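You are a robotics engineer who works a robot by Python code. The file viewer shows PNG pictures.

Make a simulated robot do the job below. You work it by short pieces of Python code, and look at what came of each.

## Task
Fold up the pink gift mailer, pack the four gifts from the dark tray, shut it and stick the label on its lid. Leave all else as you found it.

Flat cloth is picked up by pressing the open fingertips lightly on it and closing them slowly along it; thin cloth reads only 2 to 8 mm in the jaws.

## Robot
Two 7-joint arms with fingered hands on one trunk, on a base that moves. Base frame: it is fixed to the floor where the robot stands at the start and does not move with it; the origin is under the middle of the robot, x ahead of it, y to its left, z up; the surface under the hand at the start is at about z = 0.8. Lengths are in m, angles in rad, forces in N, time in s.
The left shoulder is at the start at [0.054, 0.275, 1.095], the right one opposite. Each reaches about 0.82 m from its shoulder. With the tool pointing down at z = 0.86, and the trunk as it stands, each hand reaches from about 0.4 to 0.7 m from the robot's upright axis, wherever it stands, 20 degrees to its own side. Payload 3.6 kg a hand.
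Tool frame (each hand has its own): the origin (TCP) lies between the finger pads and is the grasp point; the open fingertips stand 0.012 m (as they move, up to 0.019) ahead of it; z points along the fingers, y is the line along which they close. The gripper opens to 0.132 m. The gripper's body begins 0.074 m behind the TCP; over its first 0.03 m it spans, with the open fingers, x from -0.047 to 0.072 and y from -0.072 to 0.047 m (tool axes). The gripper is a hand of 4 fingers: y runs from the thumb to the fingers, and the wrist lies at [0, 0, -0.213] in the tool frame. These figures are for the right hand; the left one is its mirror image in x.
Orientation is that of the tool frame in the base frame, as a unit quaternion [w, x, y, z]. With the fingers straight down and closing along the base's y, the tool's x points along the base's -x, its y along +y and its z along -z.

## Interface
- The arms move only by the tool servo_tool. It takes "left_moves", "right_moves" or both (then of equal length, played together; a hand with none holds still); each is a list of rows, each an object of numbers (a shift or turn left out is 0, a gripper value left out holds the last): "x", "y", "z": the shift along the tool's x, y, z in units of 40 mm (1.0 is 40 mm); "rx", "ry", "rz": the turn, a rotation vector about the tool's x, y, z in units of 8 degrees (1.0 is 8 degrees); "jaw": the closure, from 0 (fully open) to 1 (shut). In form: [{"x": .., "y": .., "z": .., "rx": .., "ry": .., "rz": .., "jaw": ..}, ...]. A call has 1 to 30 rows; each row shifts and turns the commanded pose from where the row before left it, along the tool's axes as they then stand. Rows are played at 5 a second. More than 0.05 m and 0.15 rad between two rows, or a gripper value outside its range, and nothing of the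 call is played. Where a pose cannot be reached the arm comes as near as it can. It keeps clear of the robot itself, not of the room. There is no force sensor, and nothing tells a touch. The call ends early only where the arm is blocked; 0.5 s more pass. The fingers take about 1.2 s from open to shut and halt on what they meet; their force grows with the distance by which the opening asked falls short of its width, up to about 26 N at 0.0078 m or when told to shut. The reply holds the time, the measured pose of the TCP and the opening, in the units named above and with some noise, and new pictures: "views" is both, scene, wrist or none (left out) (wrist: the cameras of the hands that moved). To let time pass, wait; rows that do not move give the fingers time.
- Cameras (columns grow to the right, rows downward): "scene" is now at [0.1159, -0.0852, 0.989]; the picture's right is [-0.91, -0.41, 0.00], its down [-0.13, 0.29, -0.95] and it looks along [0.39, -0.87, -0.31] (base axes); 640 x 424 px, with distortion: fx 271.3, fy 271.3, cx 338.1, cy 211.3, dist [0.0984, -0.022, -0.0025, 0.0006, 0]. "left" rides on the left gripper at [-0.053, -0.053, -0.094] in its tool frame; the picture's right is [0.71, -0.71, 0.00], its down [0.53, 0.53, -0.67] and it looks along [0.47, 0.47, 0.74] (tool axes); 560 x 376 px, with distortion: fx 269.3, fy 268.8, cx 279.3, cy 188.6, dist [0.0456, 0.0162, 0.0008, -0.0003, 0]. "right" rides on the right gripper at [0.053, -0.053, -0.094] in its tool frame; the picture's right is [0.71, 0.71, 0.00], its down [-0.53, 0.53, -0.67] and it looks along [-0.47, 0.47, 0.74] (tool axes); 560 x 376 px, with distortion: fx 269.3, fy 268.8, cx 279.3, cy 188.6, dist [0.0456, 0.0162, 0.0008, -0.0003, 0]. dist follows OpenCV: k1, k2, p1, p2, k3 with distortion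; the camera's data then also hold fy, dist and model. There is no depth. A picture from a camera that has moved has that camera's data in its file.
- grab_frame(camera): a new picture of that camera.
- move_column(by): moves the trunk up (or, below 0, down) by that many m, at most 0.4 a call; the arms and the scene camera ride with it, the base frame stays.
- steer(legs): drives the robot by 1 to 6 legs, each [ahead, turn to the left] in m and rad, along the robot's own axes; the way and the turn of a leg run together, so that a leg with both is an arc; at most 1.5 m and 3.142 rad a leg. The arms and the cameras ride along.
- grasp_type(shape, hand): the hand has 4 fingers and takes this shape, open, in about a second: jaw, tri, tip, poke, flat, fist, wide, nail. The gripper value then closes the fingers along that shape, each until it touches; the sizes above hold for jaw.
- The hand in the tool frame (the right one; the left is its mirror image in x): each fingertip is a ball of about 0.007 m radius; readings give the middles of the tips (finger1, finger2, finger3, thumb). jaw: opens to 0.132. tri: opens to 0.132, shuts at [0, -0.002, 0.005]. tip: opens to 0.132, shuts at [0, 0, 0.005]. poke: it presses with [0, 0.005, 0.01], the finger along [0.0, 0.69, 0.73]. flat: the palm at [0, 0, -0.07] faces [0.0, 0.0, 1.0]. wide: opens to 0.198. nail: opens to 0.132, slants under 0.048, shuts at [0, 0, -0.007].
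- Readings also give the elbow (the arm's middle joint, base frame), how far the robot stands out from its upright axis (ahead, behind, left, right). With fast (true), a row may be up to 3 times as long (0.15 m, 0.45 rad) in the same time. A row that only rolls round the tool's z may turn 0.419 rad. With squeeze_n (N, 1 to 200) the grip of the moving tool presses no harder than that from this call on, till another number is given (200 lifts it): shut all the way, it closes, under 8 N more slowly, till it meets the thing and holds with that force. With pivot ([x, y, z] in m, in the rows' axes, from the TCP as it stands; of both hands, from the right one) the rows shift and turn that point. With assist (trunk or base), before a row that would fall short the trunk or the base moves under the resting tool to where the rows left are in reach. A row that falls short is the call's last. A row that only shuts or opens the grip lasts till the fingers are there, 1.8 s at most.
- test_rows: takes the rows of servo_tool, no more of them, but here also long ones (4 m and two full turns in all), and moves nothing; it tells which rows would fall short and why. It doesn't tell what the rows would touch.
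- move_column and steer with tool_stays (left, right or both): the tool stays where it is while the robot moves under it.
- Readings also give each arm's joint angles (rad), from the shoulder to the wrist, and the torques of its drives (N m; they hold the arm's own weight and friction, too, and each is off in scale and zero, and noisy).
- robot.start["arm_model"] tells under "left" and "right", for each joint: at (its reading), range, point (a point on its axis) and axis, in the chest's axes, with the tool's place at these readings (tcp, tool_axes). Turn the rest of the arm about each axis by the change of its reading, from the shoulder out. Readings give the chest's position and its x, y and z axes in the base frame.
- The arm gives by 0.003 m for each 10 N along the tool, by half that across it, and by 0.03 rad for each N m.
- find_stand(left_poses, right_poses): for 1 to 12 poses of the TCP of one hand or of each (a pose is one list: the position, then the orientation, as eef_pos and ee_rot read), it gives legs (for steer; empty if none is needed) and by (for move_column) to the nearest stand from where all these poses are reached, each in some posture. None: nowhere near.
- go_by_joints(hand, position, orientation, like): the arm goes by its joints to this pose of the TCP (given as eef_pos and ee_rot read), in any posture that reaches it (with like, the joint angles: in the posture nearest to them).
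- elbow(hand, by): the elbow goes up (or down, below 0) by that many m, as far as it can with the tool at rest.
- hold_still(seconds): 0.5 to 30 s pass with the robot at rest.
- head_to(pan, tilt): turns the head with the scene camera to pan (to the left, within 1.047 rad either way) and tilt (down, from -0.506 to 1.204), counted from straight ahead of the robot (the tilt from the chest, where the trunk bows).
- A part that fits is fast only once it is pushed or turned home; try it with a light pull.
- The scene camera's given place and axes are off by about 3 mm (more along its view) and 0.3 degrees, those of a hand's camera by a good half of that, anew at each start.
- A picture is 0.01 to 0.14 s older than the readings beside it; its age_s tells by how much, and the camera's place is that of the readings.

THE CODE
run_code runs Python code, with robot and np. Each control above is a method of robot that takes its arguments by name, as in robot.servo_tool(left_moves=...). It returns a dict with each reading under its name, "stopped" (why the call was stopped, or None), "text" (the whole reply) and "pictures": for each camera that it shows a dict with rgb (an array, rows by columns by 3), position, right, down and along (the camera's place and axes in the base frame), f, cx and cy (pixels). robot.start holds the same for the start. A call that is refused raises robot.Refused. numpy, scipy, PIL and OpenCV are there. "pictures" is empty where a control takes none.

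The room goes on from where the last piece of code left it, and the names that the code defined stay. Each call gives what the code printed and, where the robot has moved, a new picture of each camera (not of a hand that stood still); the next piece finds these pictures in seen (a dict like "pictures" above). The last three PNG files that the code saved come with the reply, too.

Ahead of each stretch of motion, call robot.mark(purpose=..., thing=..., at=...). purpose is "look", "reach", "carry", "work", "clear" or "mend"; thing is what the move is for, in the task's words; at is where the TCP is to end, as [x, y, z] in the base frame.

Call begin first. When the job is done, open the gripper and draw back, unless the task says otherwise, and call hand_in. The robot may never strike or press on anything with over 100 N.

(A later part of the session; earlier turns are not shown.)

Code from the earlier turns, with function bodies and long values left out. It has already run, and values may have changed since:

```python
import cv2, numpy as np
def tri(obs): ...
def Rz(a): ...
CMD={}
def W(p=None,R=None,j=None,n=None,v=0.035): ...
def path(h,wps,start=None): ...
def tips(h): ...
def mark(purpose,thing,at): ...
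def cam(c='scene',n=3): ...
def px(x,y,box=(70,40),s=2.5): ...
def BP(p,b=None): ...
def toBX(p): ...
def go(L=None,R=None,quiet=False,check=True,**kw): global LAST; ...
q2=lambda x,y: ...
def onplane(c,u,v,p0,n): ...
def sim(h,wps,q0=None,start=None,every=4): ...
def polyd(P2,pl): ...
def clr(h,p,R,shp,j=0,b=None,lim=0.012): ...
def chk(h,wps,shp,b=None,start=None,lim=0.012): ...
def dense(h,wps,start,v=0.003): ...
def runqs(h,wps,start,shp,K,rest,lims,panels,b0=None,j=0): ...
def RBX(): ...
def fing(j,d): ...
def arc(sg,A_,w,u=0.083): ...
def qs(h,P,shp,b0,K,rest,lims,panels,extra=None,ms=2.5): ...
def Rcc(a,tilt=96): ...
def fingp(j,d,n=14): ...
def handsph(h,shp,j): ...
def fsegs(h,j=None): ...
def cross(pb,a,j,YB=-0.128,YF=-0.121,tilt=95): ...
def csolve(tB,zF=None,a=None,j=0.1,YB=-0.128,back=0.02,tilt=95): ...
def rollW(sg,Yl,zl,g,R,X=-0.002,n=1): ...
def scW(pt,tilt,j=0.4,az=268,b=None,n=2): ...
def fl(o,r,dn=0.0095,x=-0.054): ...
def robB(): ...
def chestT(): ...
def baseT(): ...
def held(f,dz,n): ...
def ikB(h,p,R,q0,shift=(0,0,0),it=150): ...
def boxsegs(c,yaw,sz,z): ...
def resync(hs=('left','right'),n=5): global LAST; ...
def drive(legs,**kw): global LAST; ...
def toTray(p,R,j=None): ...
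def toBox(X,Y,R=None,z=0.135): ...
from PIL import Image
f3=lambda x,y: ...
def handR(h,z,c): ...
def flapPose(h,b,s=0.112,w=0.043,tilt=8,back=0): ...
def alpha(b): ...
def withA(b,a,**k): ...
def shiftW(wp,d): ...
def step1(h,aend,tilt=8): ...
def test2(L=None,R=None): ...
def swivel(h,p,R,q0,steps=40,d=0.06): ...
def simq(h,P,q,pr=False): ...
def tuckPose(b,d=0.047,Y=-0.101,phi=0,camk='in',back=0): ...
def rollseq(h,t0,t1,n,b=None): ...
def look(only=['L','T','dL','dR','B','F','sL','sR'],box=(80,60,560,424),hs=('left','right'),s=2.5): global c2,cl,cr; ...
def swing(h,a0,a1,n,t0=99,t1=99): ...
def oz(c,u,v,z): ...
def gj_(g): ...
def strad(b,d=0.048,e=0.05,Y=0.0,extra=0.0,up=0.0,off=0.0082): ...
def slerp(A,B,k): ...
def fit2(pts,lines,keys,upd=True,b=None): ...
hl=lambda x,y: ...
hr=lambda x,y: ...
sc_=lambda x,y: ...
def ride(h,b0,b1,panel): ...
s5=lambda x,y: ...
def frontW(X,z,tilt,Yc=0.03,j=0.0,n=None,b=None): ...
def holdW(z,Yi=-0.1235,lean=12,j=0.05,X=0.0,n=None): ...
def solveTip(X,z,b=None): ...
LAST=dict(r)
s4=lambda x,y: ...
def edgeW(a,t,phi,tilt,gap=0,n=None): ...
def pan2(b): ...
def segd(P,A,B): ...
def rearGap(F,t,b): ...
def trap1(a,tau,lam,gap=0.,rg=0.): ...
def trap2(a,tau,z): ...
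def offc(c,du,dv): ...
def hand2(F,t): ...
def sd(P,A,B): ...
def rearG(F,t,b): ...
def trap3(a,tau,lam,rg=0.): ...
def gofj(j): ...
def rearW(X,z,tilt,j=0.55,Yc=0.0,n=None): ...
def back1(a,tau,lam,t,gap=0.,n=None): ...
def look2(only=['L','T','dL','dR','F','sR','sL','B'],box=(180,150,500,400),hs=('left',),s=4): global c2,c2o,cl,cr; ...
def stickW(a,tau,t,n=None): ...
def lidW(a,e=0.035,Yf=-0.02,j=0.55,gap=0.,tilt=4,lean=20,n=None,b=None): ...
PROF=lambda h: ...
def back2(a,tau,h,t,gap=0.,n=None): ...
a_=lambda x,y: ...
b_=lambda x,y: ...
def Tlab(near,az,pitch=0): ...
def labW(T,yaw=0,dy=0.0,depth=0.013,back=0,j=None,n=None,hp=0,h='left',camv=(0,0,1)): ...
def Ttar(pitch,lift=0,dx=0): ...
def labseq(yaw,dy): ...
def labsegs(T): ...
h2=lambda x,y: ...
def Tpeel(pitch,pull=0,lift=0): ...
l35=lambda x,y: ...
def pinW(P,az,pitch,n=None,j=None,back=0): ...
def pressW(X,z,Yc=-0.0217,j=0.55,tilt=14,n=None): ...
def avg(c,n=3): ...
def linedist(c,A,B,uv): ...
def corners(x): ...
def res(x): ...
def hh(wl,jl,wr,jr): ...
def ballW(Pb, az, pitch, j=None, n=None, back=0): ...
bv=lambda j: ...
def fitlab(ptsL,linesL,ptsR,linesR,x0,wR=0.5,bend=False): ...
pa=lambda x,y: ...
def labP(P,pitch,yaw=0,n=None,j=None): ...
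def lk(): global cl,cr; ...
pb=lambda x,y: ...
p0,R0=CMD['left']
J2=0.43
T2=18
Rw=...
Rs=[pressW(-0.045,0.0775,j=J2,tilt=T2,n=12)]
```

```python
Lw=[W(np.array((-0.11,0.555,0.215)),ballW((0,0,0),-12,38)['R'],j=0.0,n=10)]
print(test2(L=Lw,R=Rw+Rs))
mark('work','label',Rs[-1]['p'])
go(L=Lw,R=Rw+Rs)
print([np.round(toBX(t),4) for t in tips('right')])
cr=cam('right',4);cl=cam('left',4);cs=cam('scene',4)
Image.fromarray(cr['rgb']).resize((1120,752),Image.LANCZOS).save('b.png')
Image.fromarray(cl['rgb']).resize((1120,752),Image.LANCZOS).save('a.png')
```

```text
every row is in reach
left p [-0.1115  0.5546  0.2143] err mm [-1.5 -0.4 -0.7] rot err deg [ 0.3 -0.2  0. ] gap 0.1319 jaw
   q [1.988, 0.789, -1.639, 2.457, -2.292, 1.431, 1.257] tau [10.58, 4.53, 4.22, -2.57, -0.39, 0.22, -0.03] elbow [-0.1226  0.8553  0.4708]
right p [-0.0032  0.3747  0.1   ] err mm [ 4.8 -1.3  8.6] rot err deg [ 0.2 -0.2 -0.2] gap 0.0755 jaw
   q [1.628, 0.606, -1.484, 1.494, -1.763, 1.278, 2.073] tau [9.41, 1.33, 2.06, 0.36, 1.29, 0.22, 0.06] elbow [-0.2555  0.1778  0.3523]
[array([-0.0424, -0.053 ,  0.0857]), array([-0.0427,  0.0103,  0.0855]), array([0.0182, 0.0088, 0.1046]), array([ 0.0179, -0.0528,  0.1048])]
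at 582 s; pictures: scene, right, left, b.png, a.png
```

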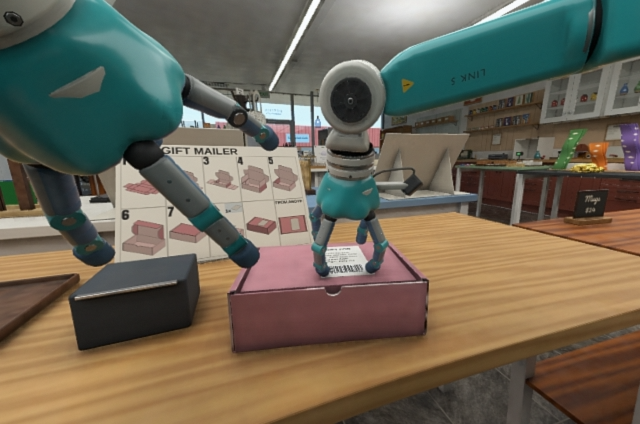

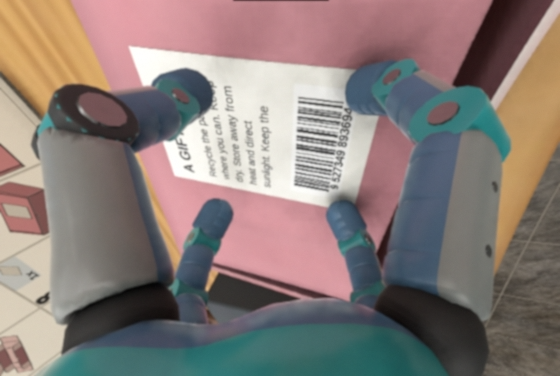

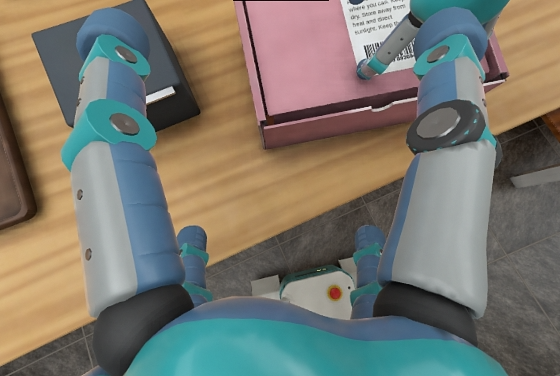

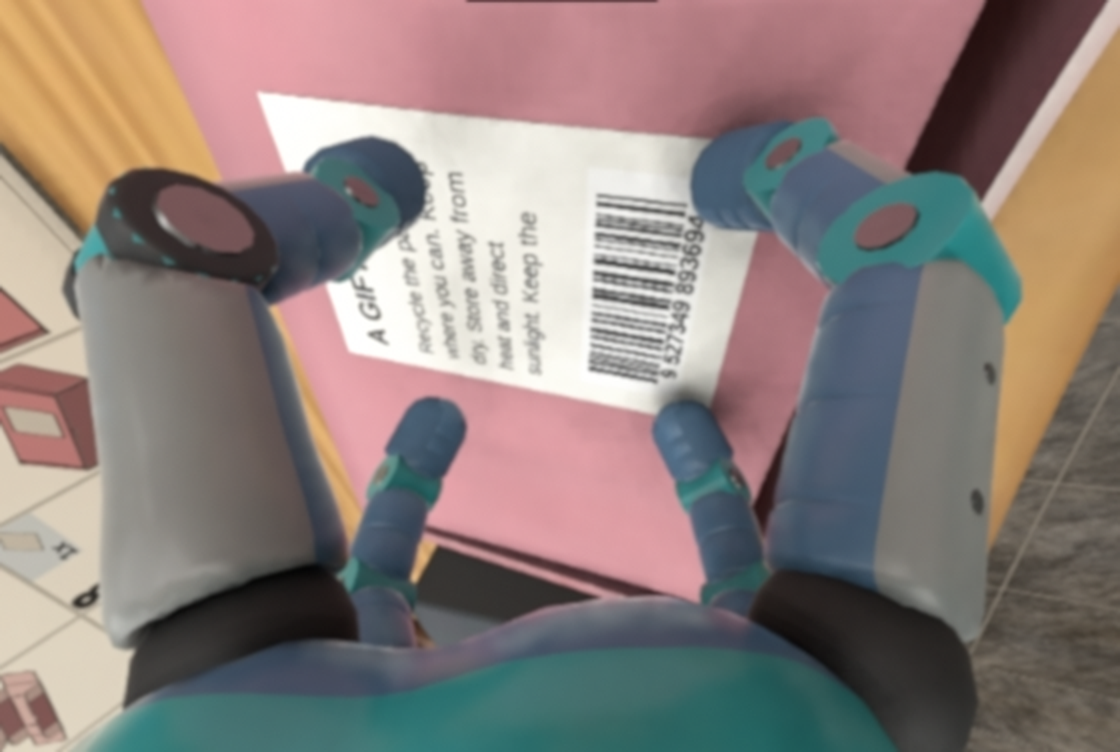

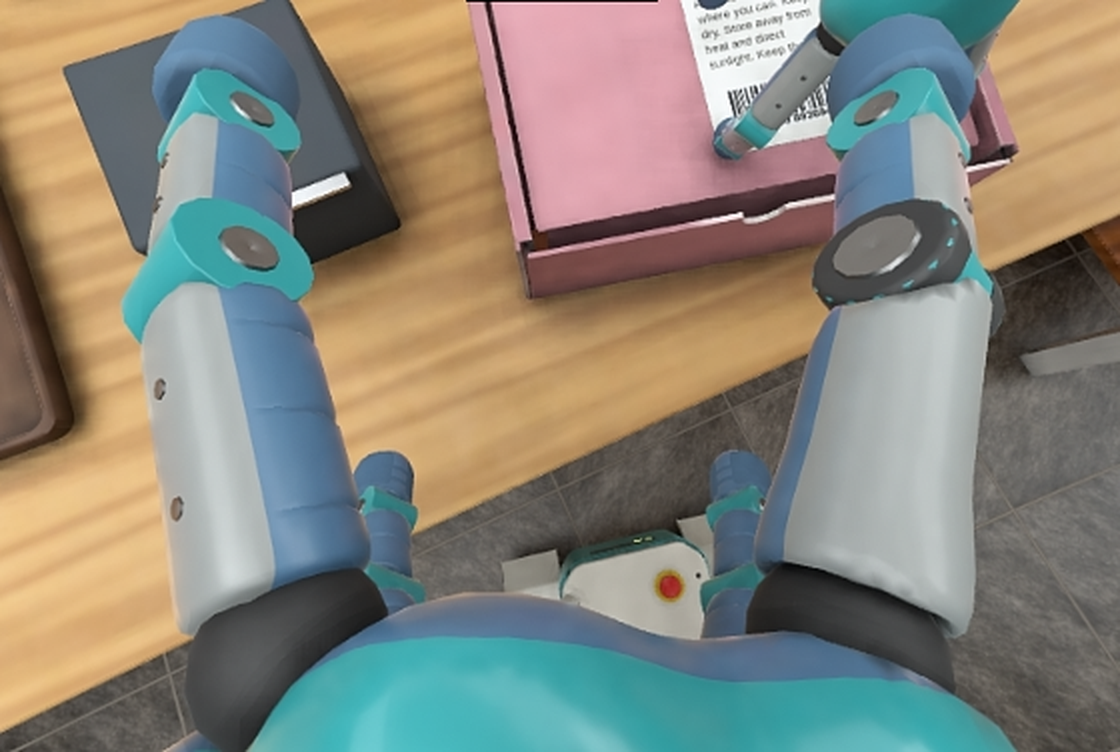

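```python
p0,R0=CMD['right']
Rw=[W(p0+[0,0,0.028],R0,j=J2,n=2),W(BP((-0.045,-0.075,0.225)),pressW(0,0,tilt=12)['R'],j=0.0,n=5)]
print(test2(R=Rw));chk('right',Rw,'jaw',lim=0.01)
print(hh(dict(p=CMD['left'][0],R=CMD['left'][1]),0,Rw[-1],0))
mark('clear','label',Rw[-1]['p'])
go(R=Rw)
cr=cam('right',4);cl=cam('left',4);cs=cam('scene',4)
Image.fromarray(cr['rgb']).resize((1120,752),Image.LANCZOS).save('b.png')
Image.fromarray(cl['rgb']).resize((1120,752),Image.LANCZOS).save('a.png')
Image.fromarray(cs['rgb'][200:380,200:460]).resize((1300,900),Image.LANCZOS).save('c.png')
```

```text
every row is in reach
right 0 [-0.019 -0.022  0.105] {'L': ('f1tip', 5)}
('thtip', 'f2', 93)
right p [-0.0458  0.33    0.2273] err mm [ 1.4 -1.2  2.3] rot err deg [ 0.1  0.  -0.2] gap 0.129 jaw
   q [1.773, 0.822, -1.34, 1.58, -1.482, 1.52, 1.936] tau [15.28, 3.54, 5.93, -1.94, 0.0, 0.05, -0.05] elbow [-0.2922  0.1367  0.4156]
at 584 s; pictures: scene, right, b.png, a.png, c.png
```

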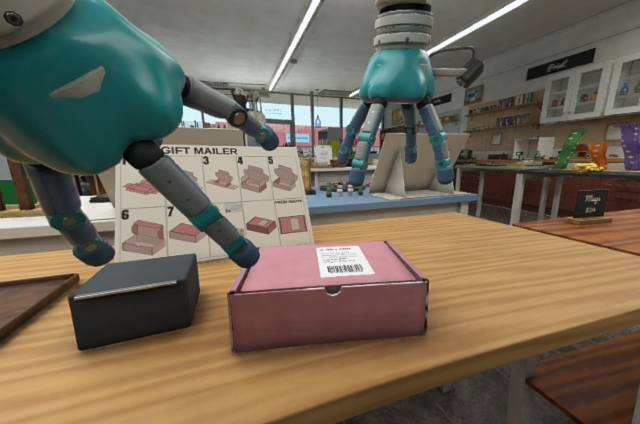

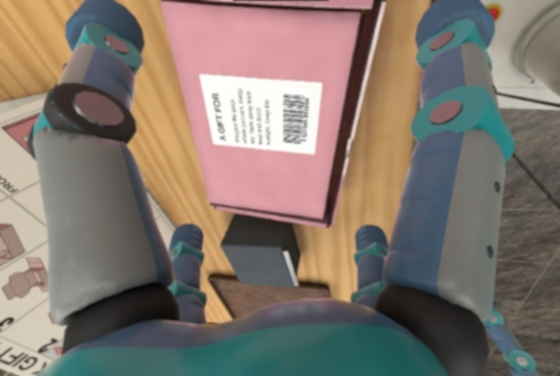

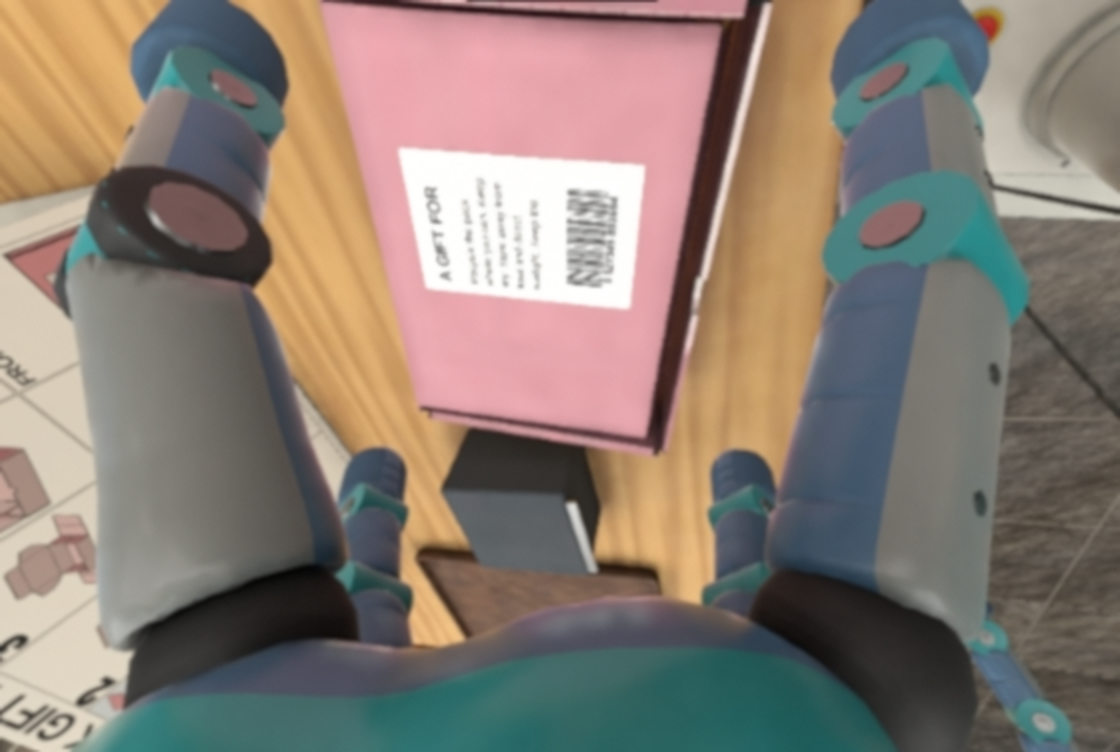

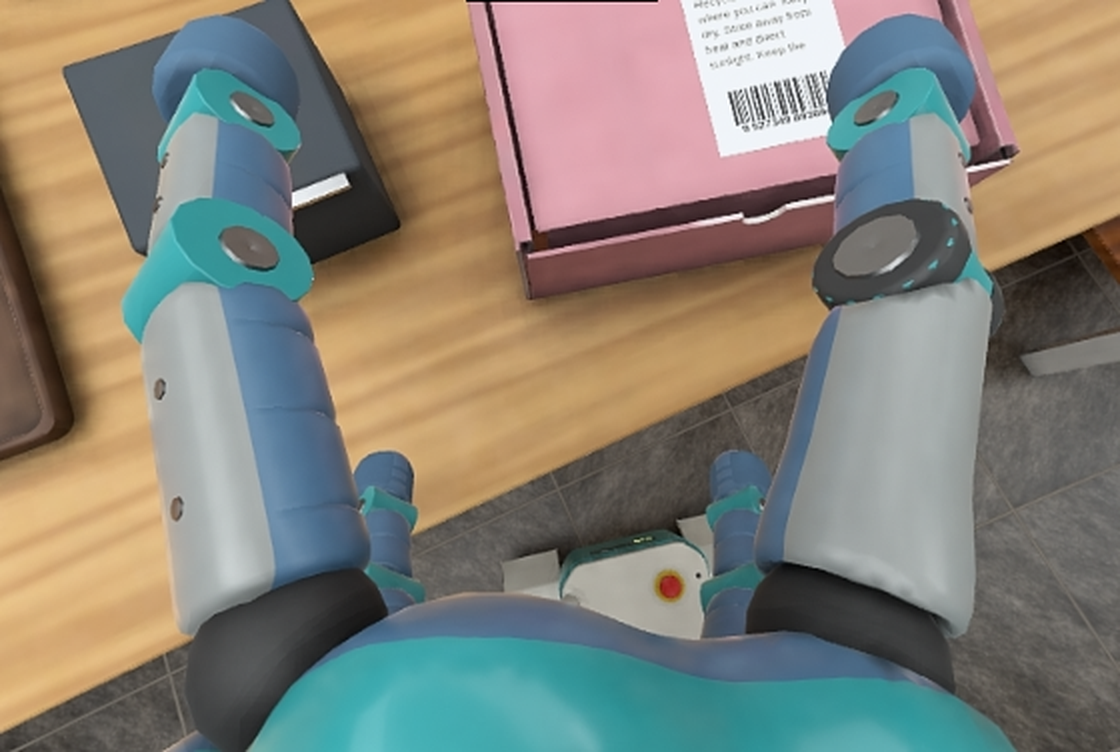

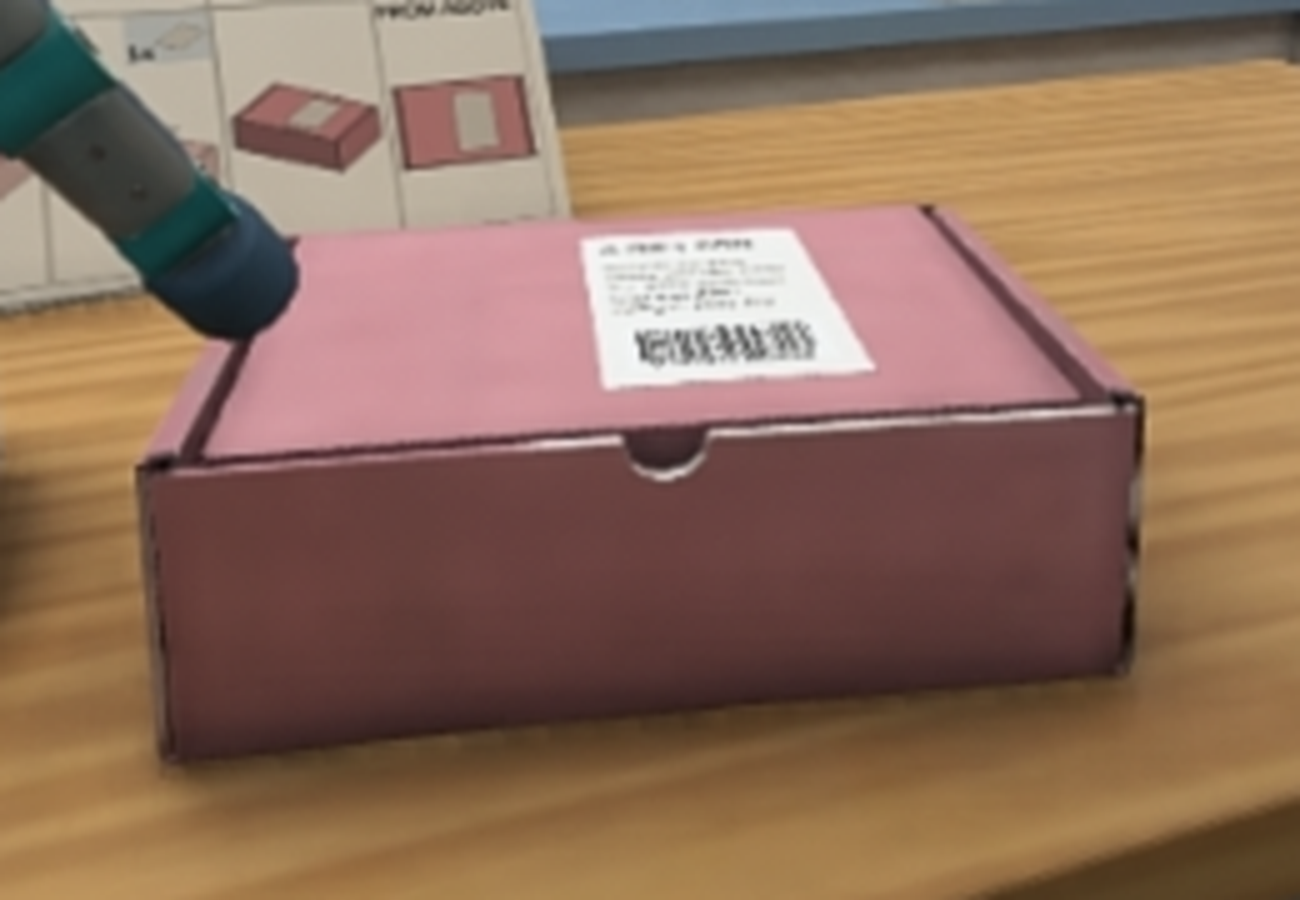

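```python
a0,b0_,c0=cl,cr,cs
r=robot.hold_still(seconds=6);LAST=dict(r)
cr=cam('right',4);cl=cam('left',4);cs=cam('scene',4)
g=lambda im,b:cv2.cvtColor(np.ascontiguousarray(im['rgb'][b[1]:b[3],b[0]:b[2]]),cv2.COLOR_RGB2GRAY).astype(np.float32)
for nm,A,B_,bx in (('scene lid',c0,cs,(270,235,440,300)),('left lid',a0,cl,(235,0,410,150)),('right label',b0_,cr,(180,40,380,200))):
    print(nm,cv2.phaseCorrelate(g(A,bx),g(B_,bx))[0],np.abs(g(A,bx)-g(B_,bx)).mean())
ps=lambda x,y:px(x,y,(200,200),5)
for nm,obs in (('label NL',[(cl,*h2(721,156)),(cr,*h2(630,309))]),('label NR',[(cs,*ps(875,370)),(cr,*h2(645,165))]),('label FR',[(cs,*ps(793,228)),(cr,*h2(398,148))]),('label FL',[(cs,*ps(580,238)),(cr,*h2(426,289))]),('lid front-left',[(cl,*h2(536,232)),(cr,*h2(648,439))])):
    X,e=tri(obs);print(nm,np.round(toBX(X),4),e)
for h in ('left','right'): print(h,'lowest tip z',tips(h)[:,2].min().round(3),LAST[h+'_finger_gap'])
Image.fromarray(cs['rgb']).resize((1280,848),Image.LANCZOS).save('c.png')
```

```text
scene lid (0.07205107312726966, 0.001683905991150425) 1.5267873
left lid (0.09721133917850011, 0.074077752378372) 4.1887617
right label (0.3052829226166125, -0.26089905728827034) 3.855875
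label NL [-0.0497  0.0173  0.0746] [array([0., 0.]), array([-0.,  0.])]
label NR [-0.05   -0.0599  0.075 ] [array([-0.2, -0.1]), array([ 0.2, -0.3])]
label FR [ 0.0649 -0.0607  0.0783] [array([-0.4, -0.3]), array([ 0.3, -0.9])]
label FL [0.0656 0.0164 0.078 ] [array([-0.4, -0.3]), array([ 0.3, -0.7])]
lid front-left [-0.0697  0.1183  0.0744] [array([0.1, 0.2]), array([-0.1,  0.1])]
left lowest tip z 0.17 0.1319
right lowest tip z 0.211 0.1314
at 590 s; pictures: scene, c.png
```

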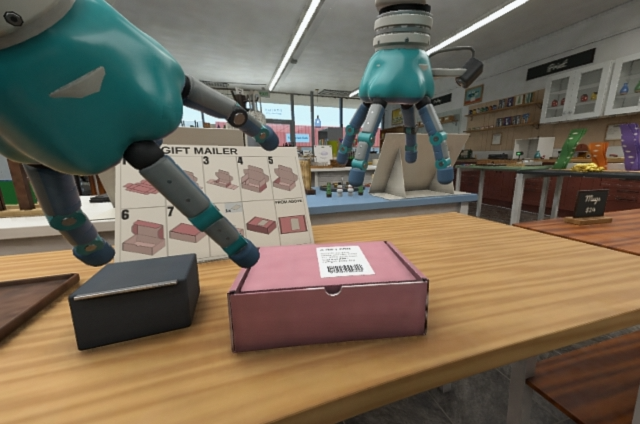

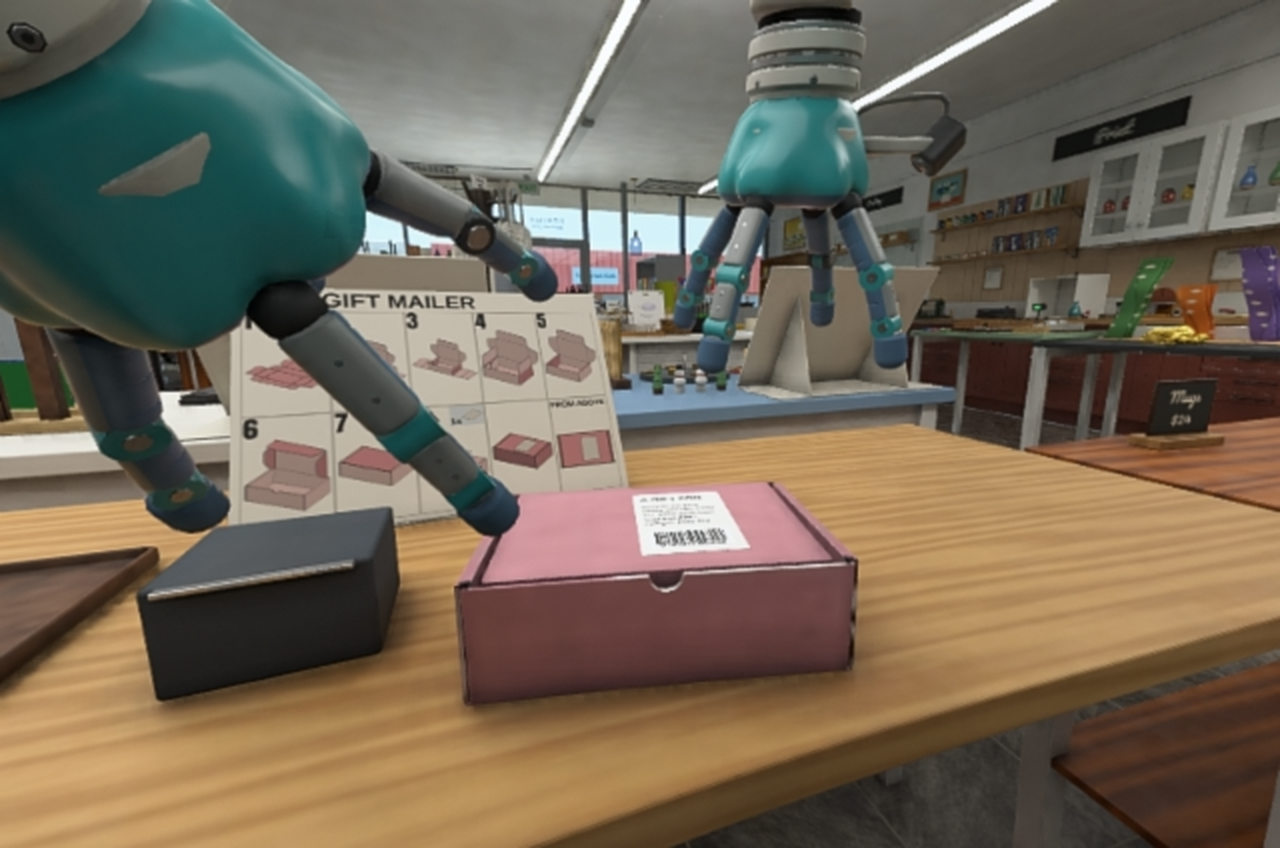

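Request:
hand_in()

```text
Handed in.
```

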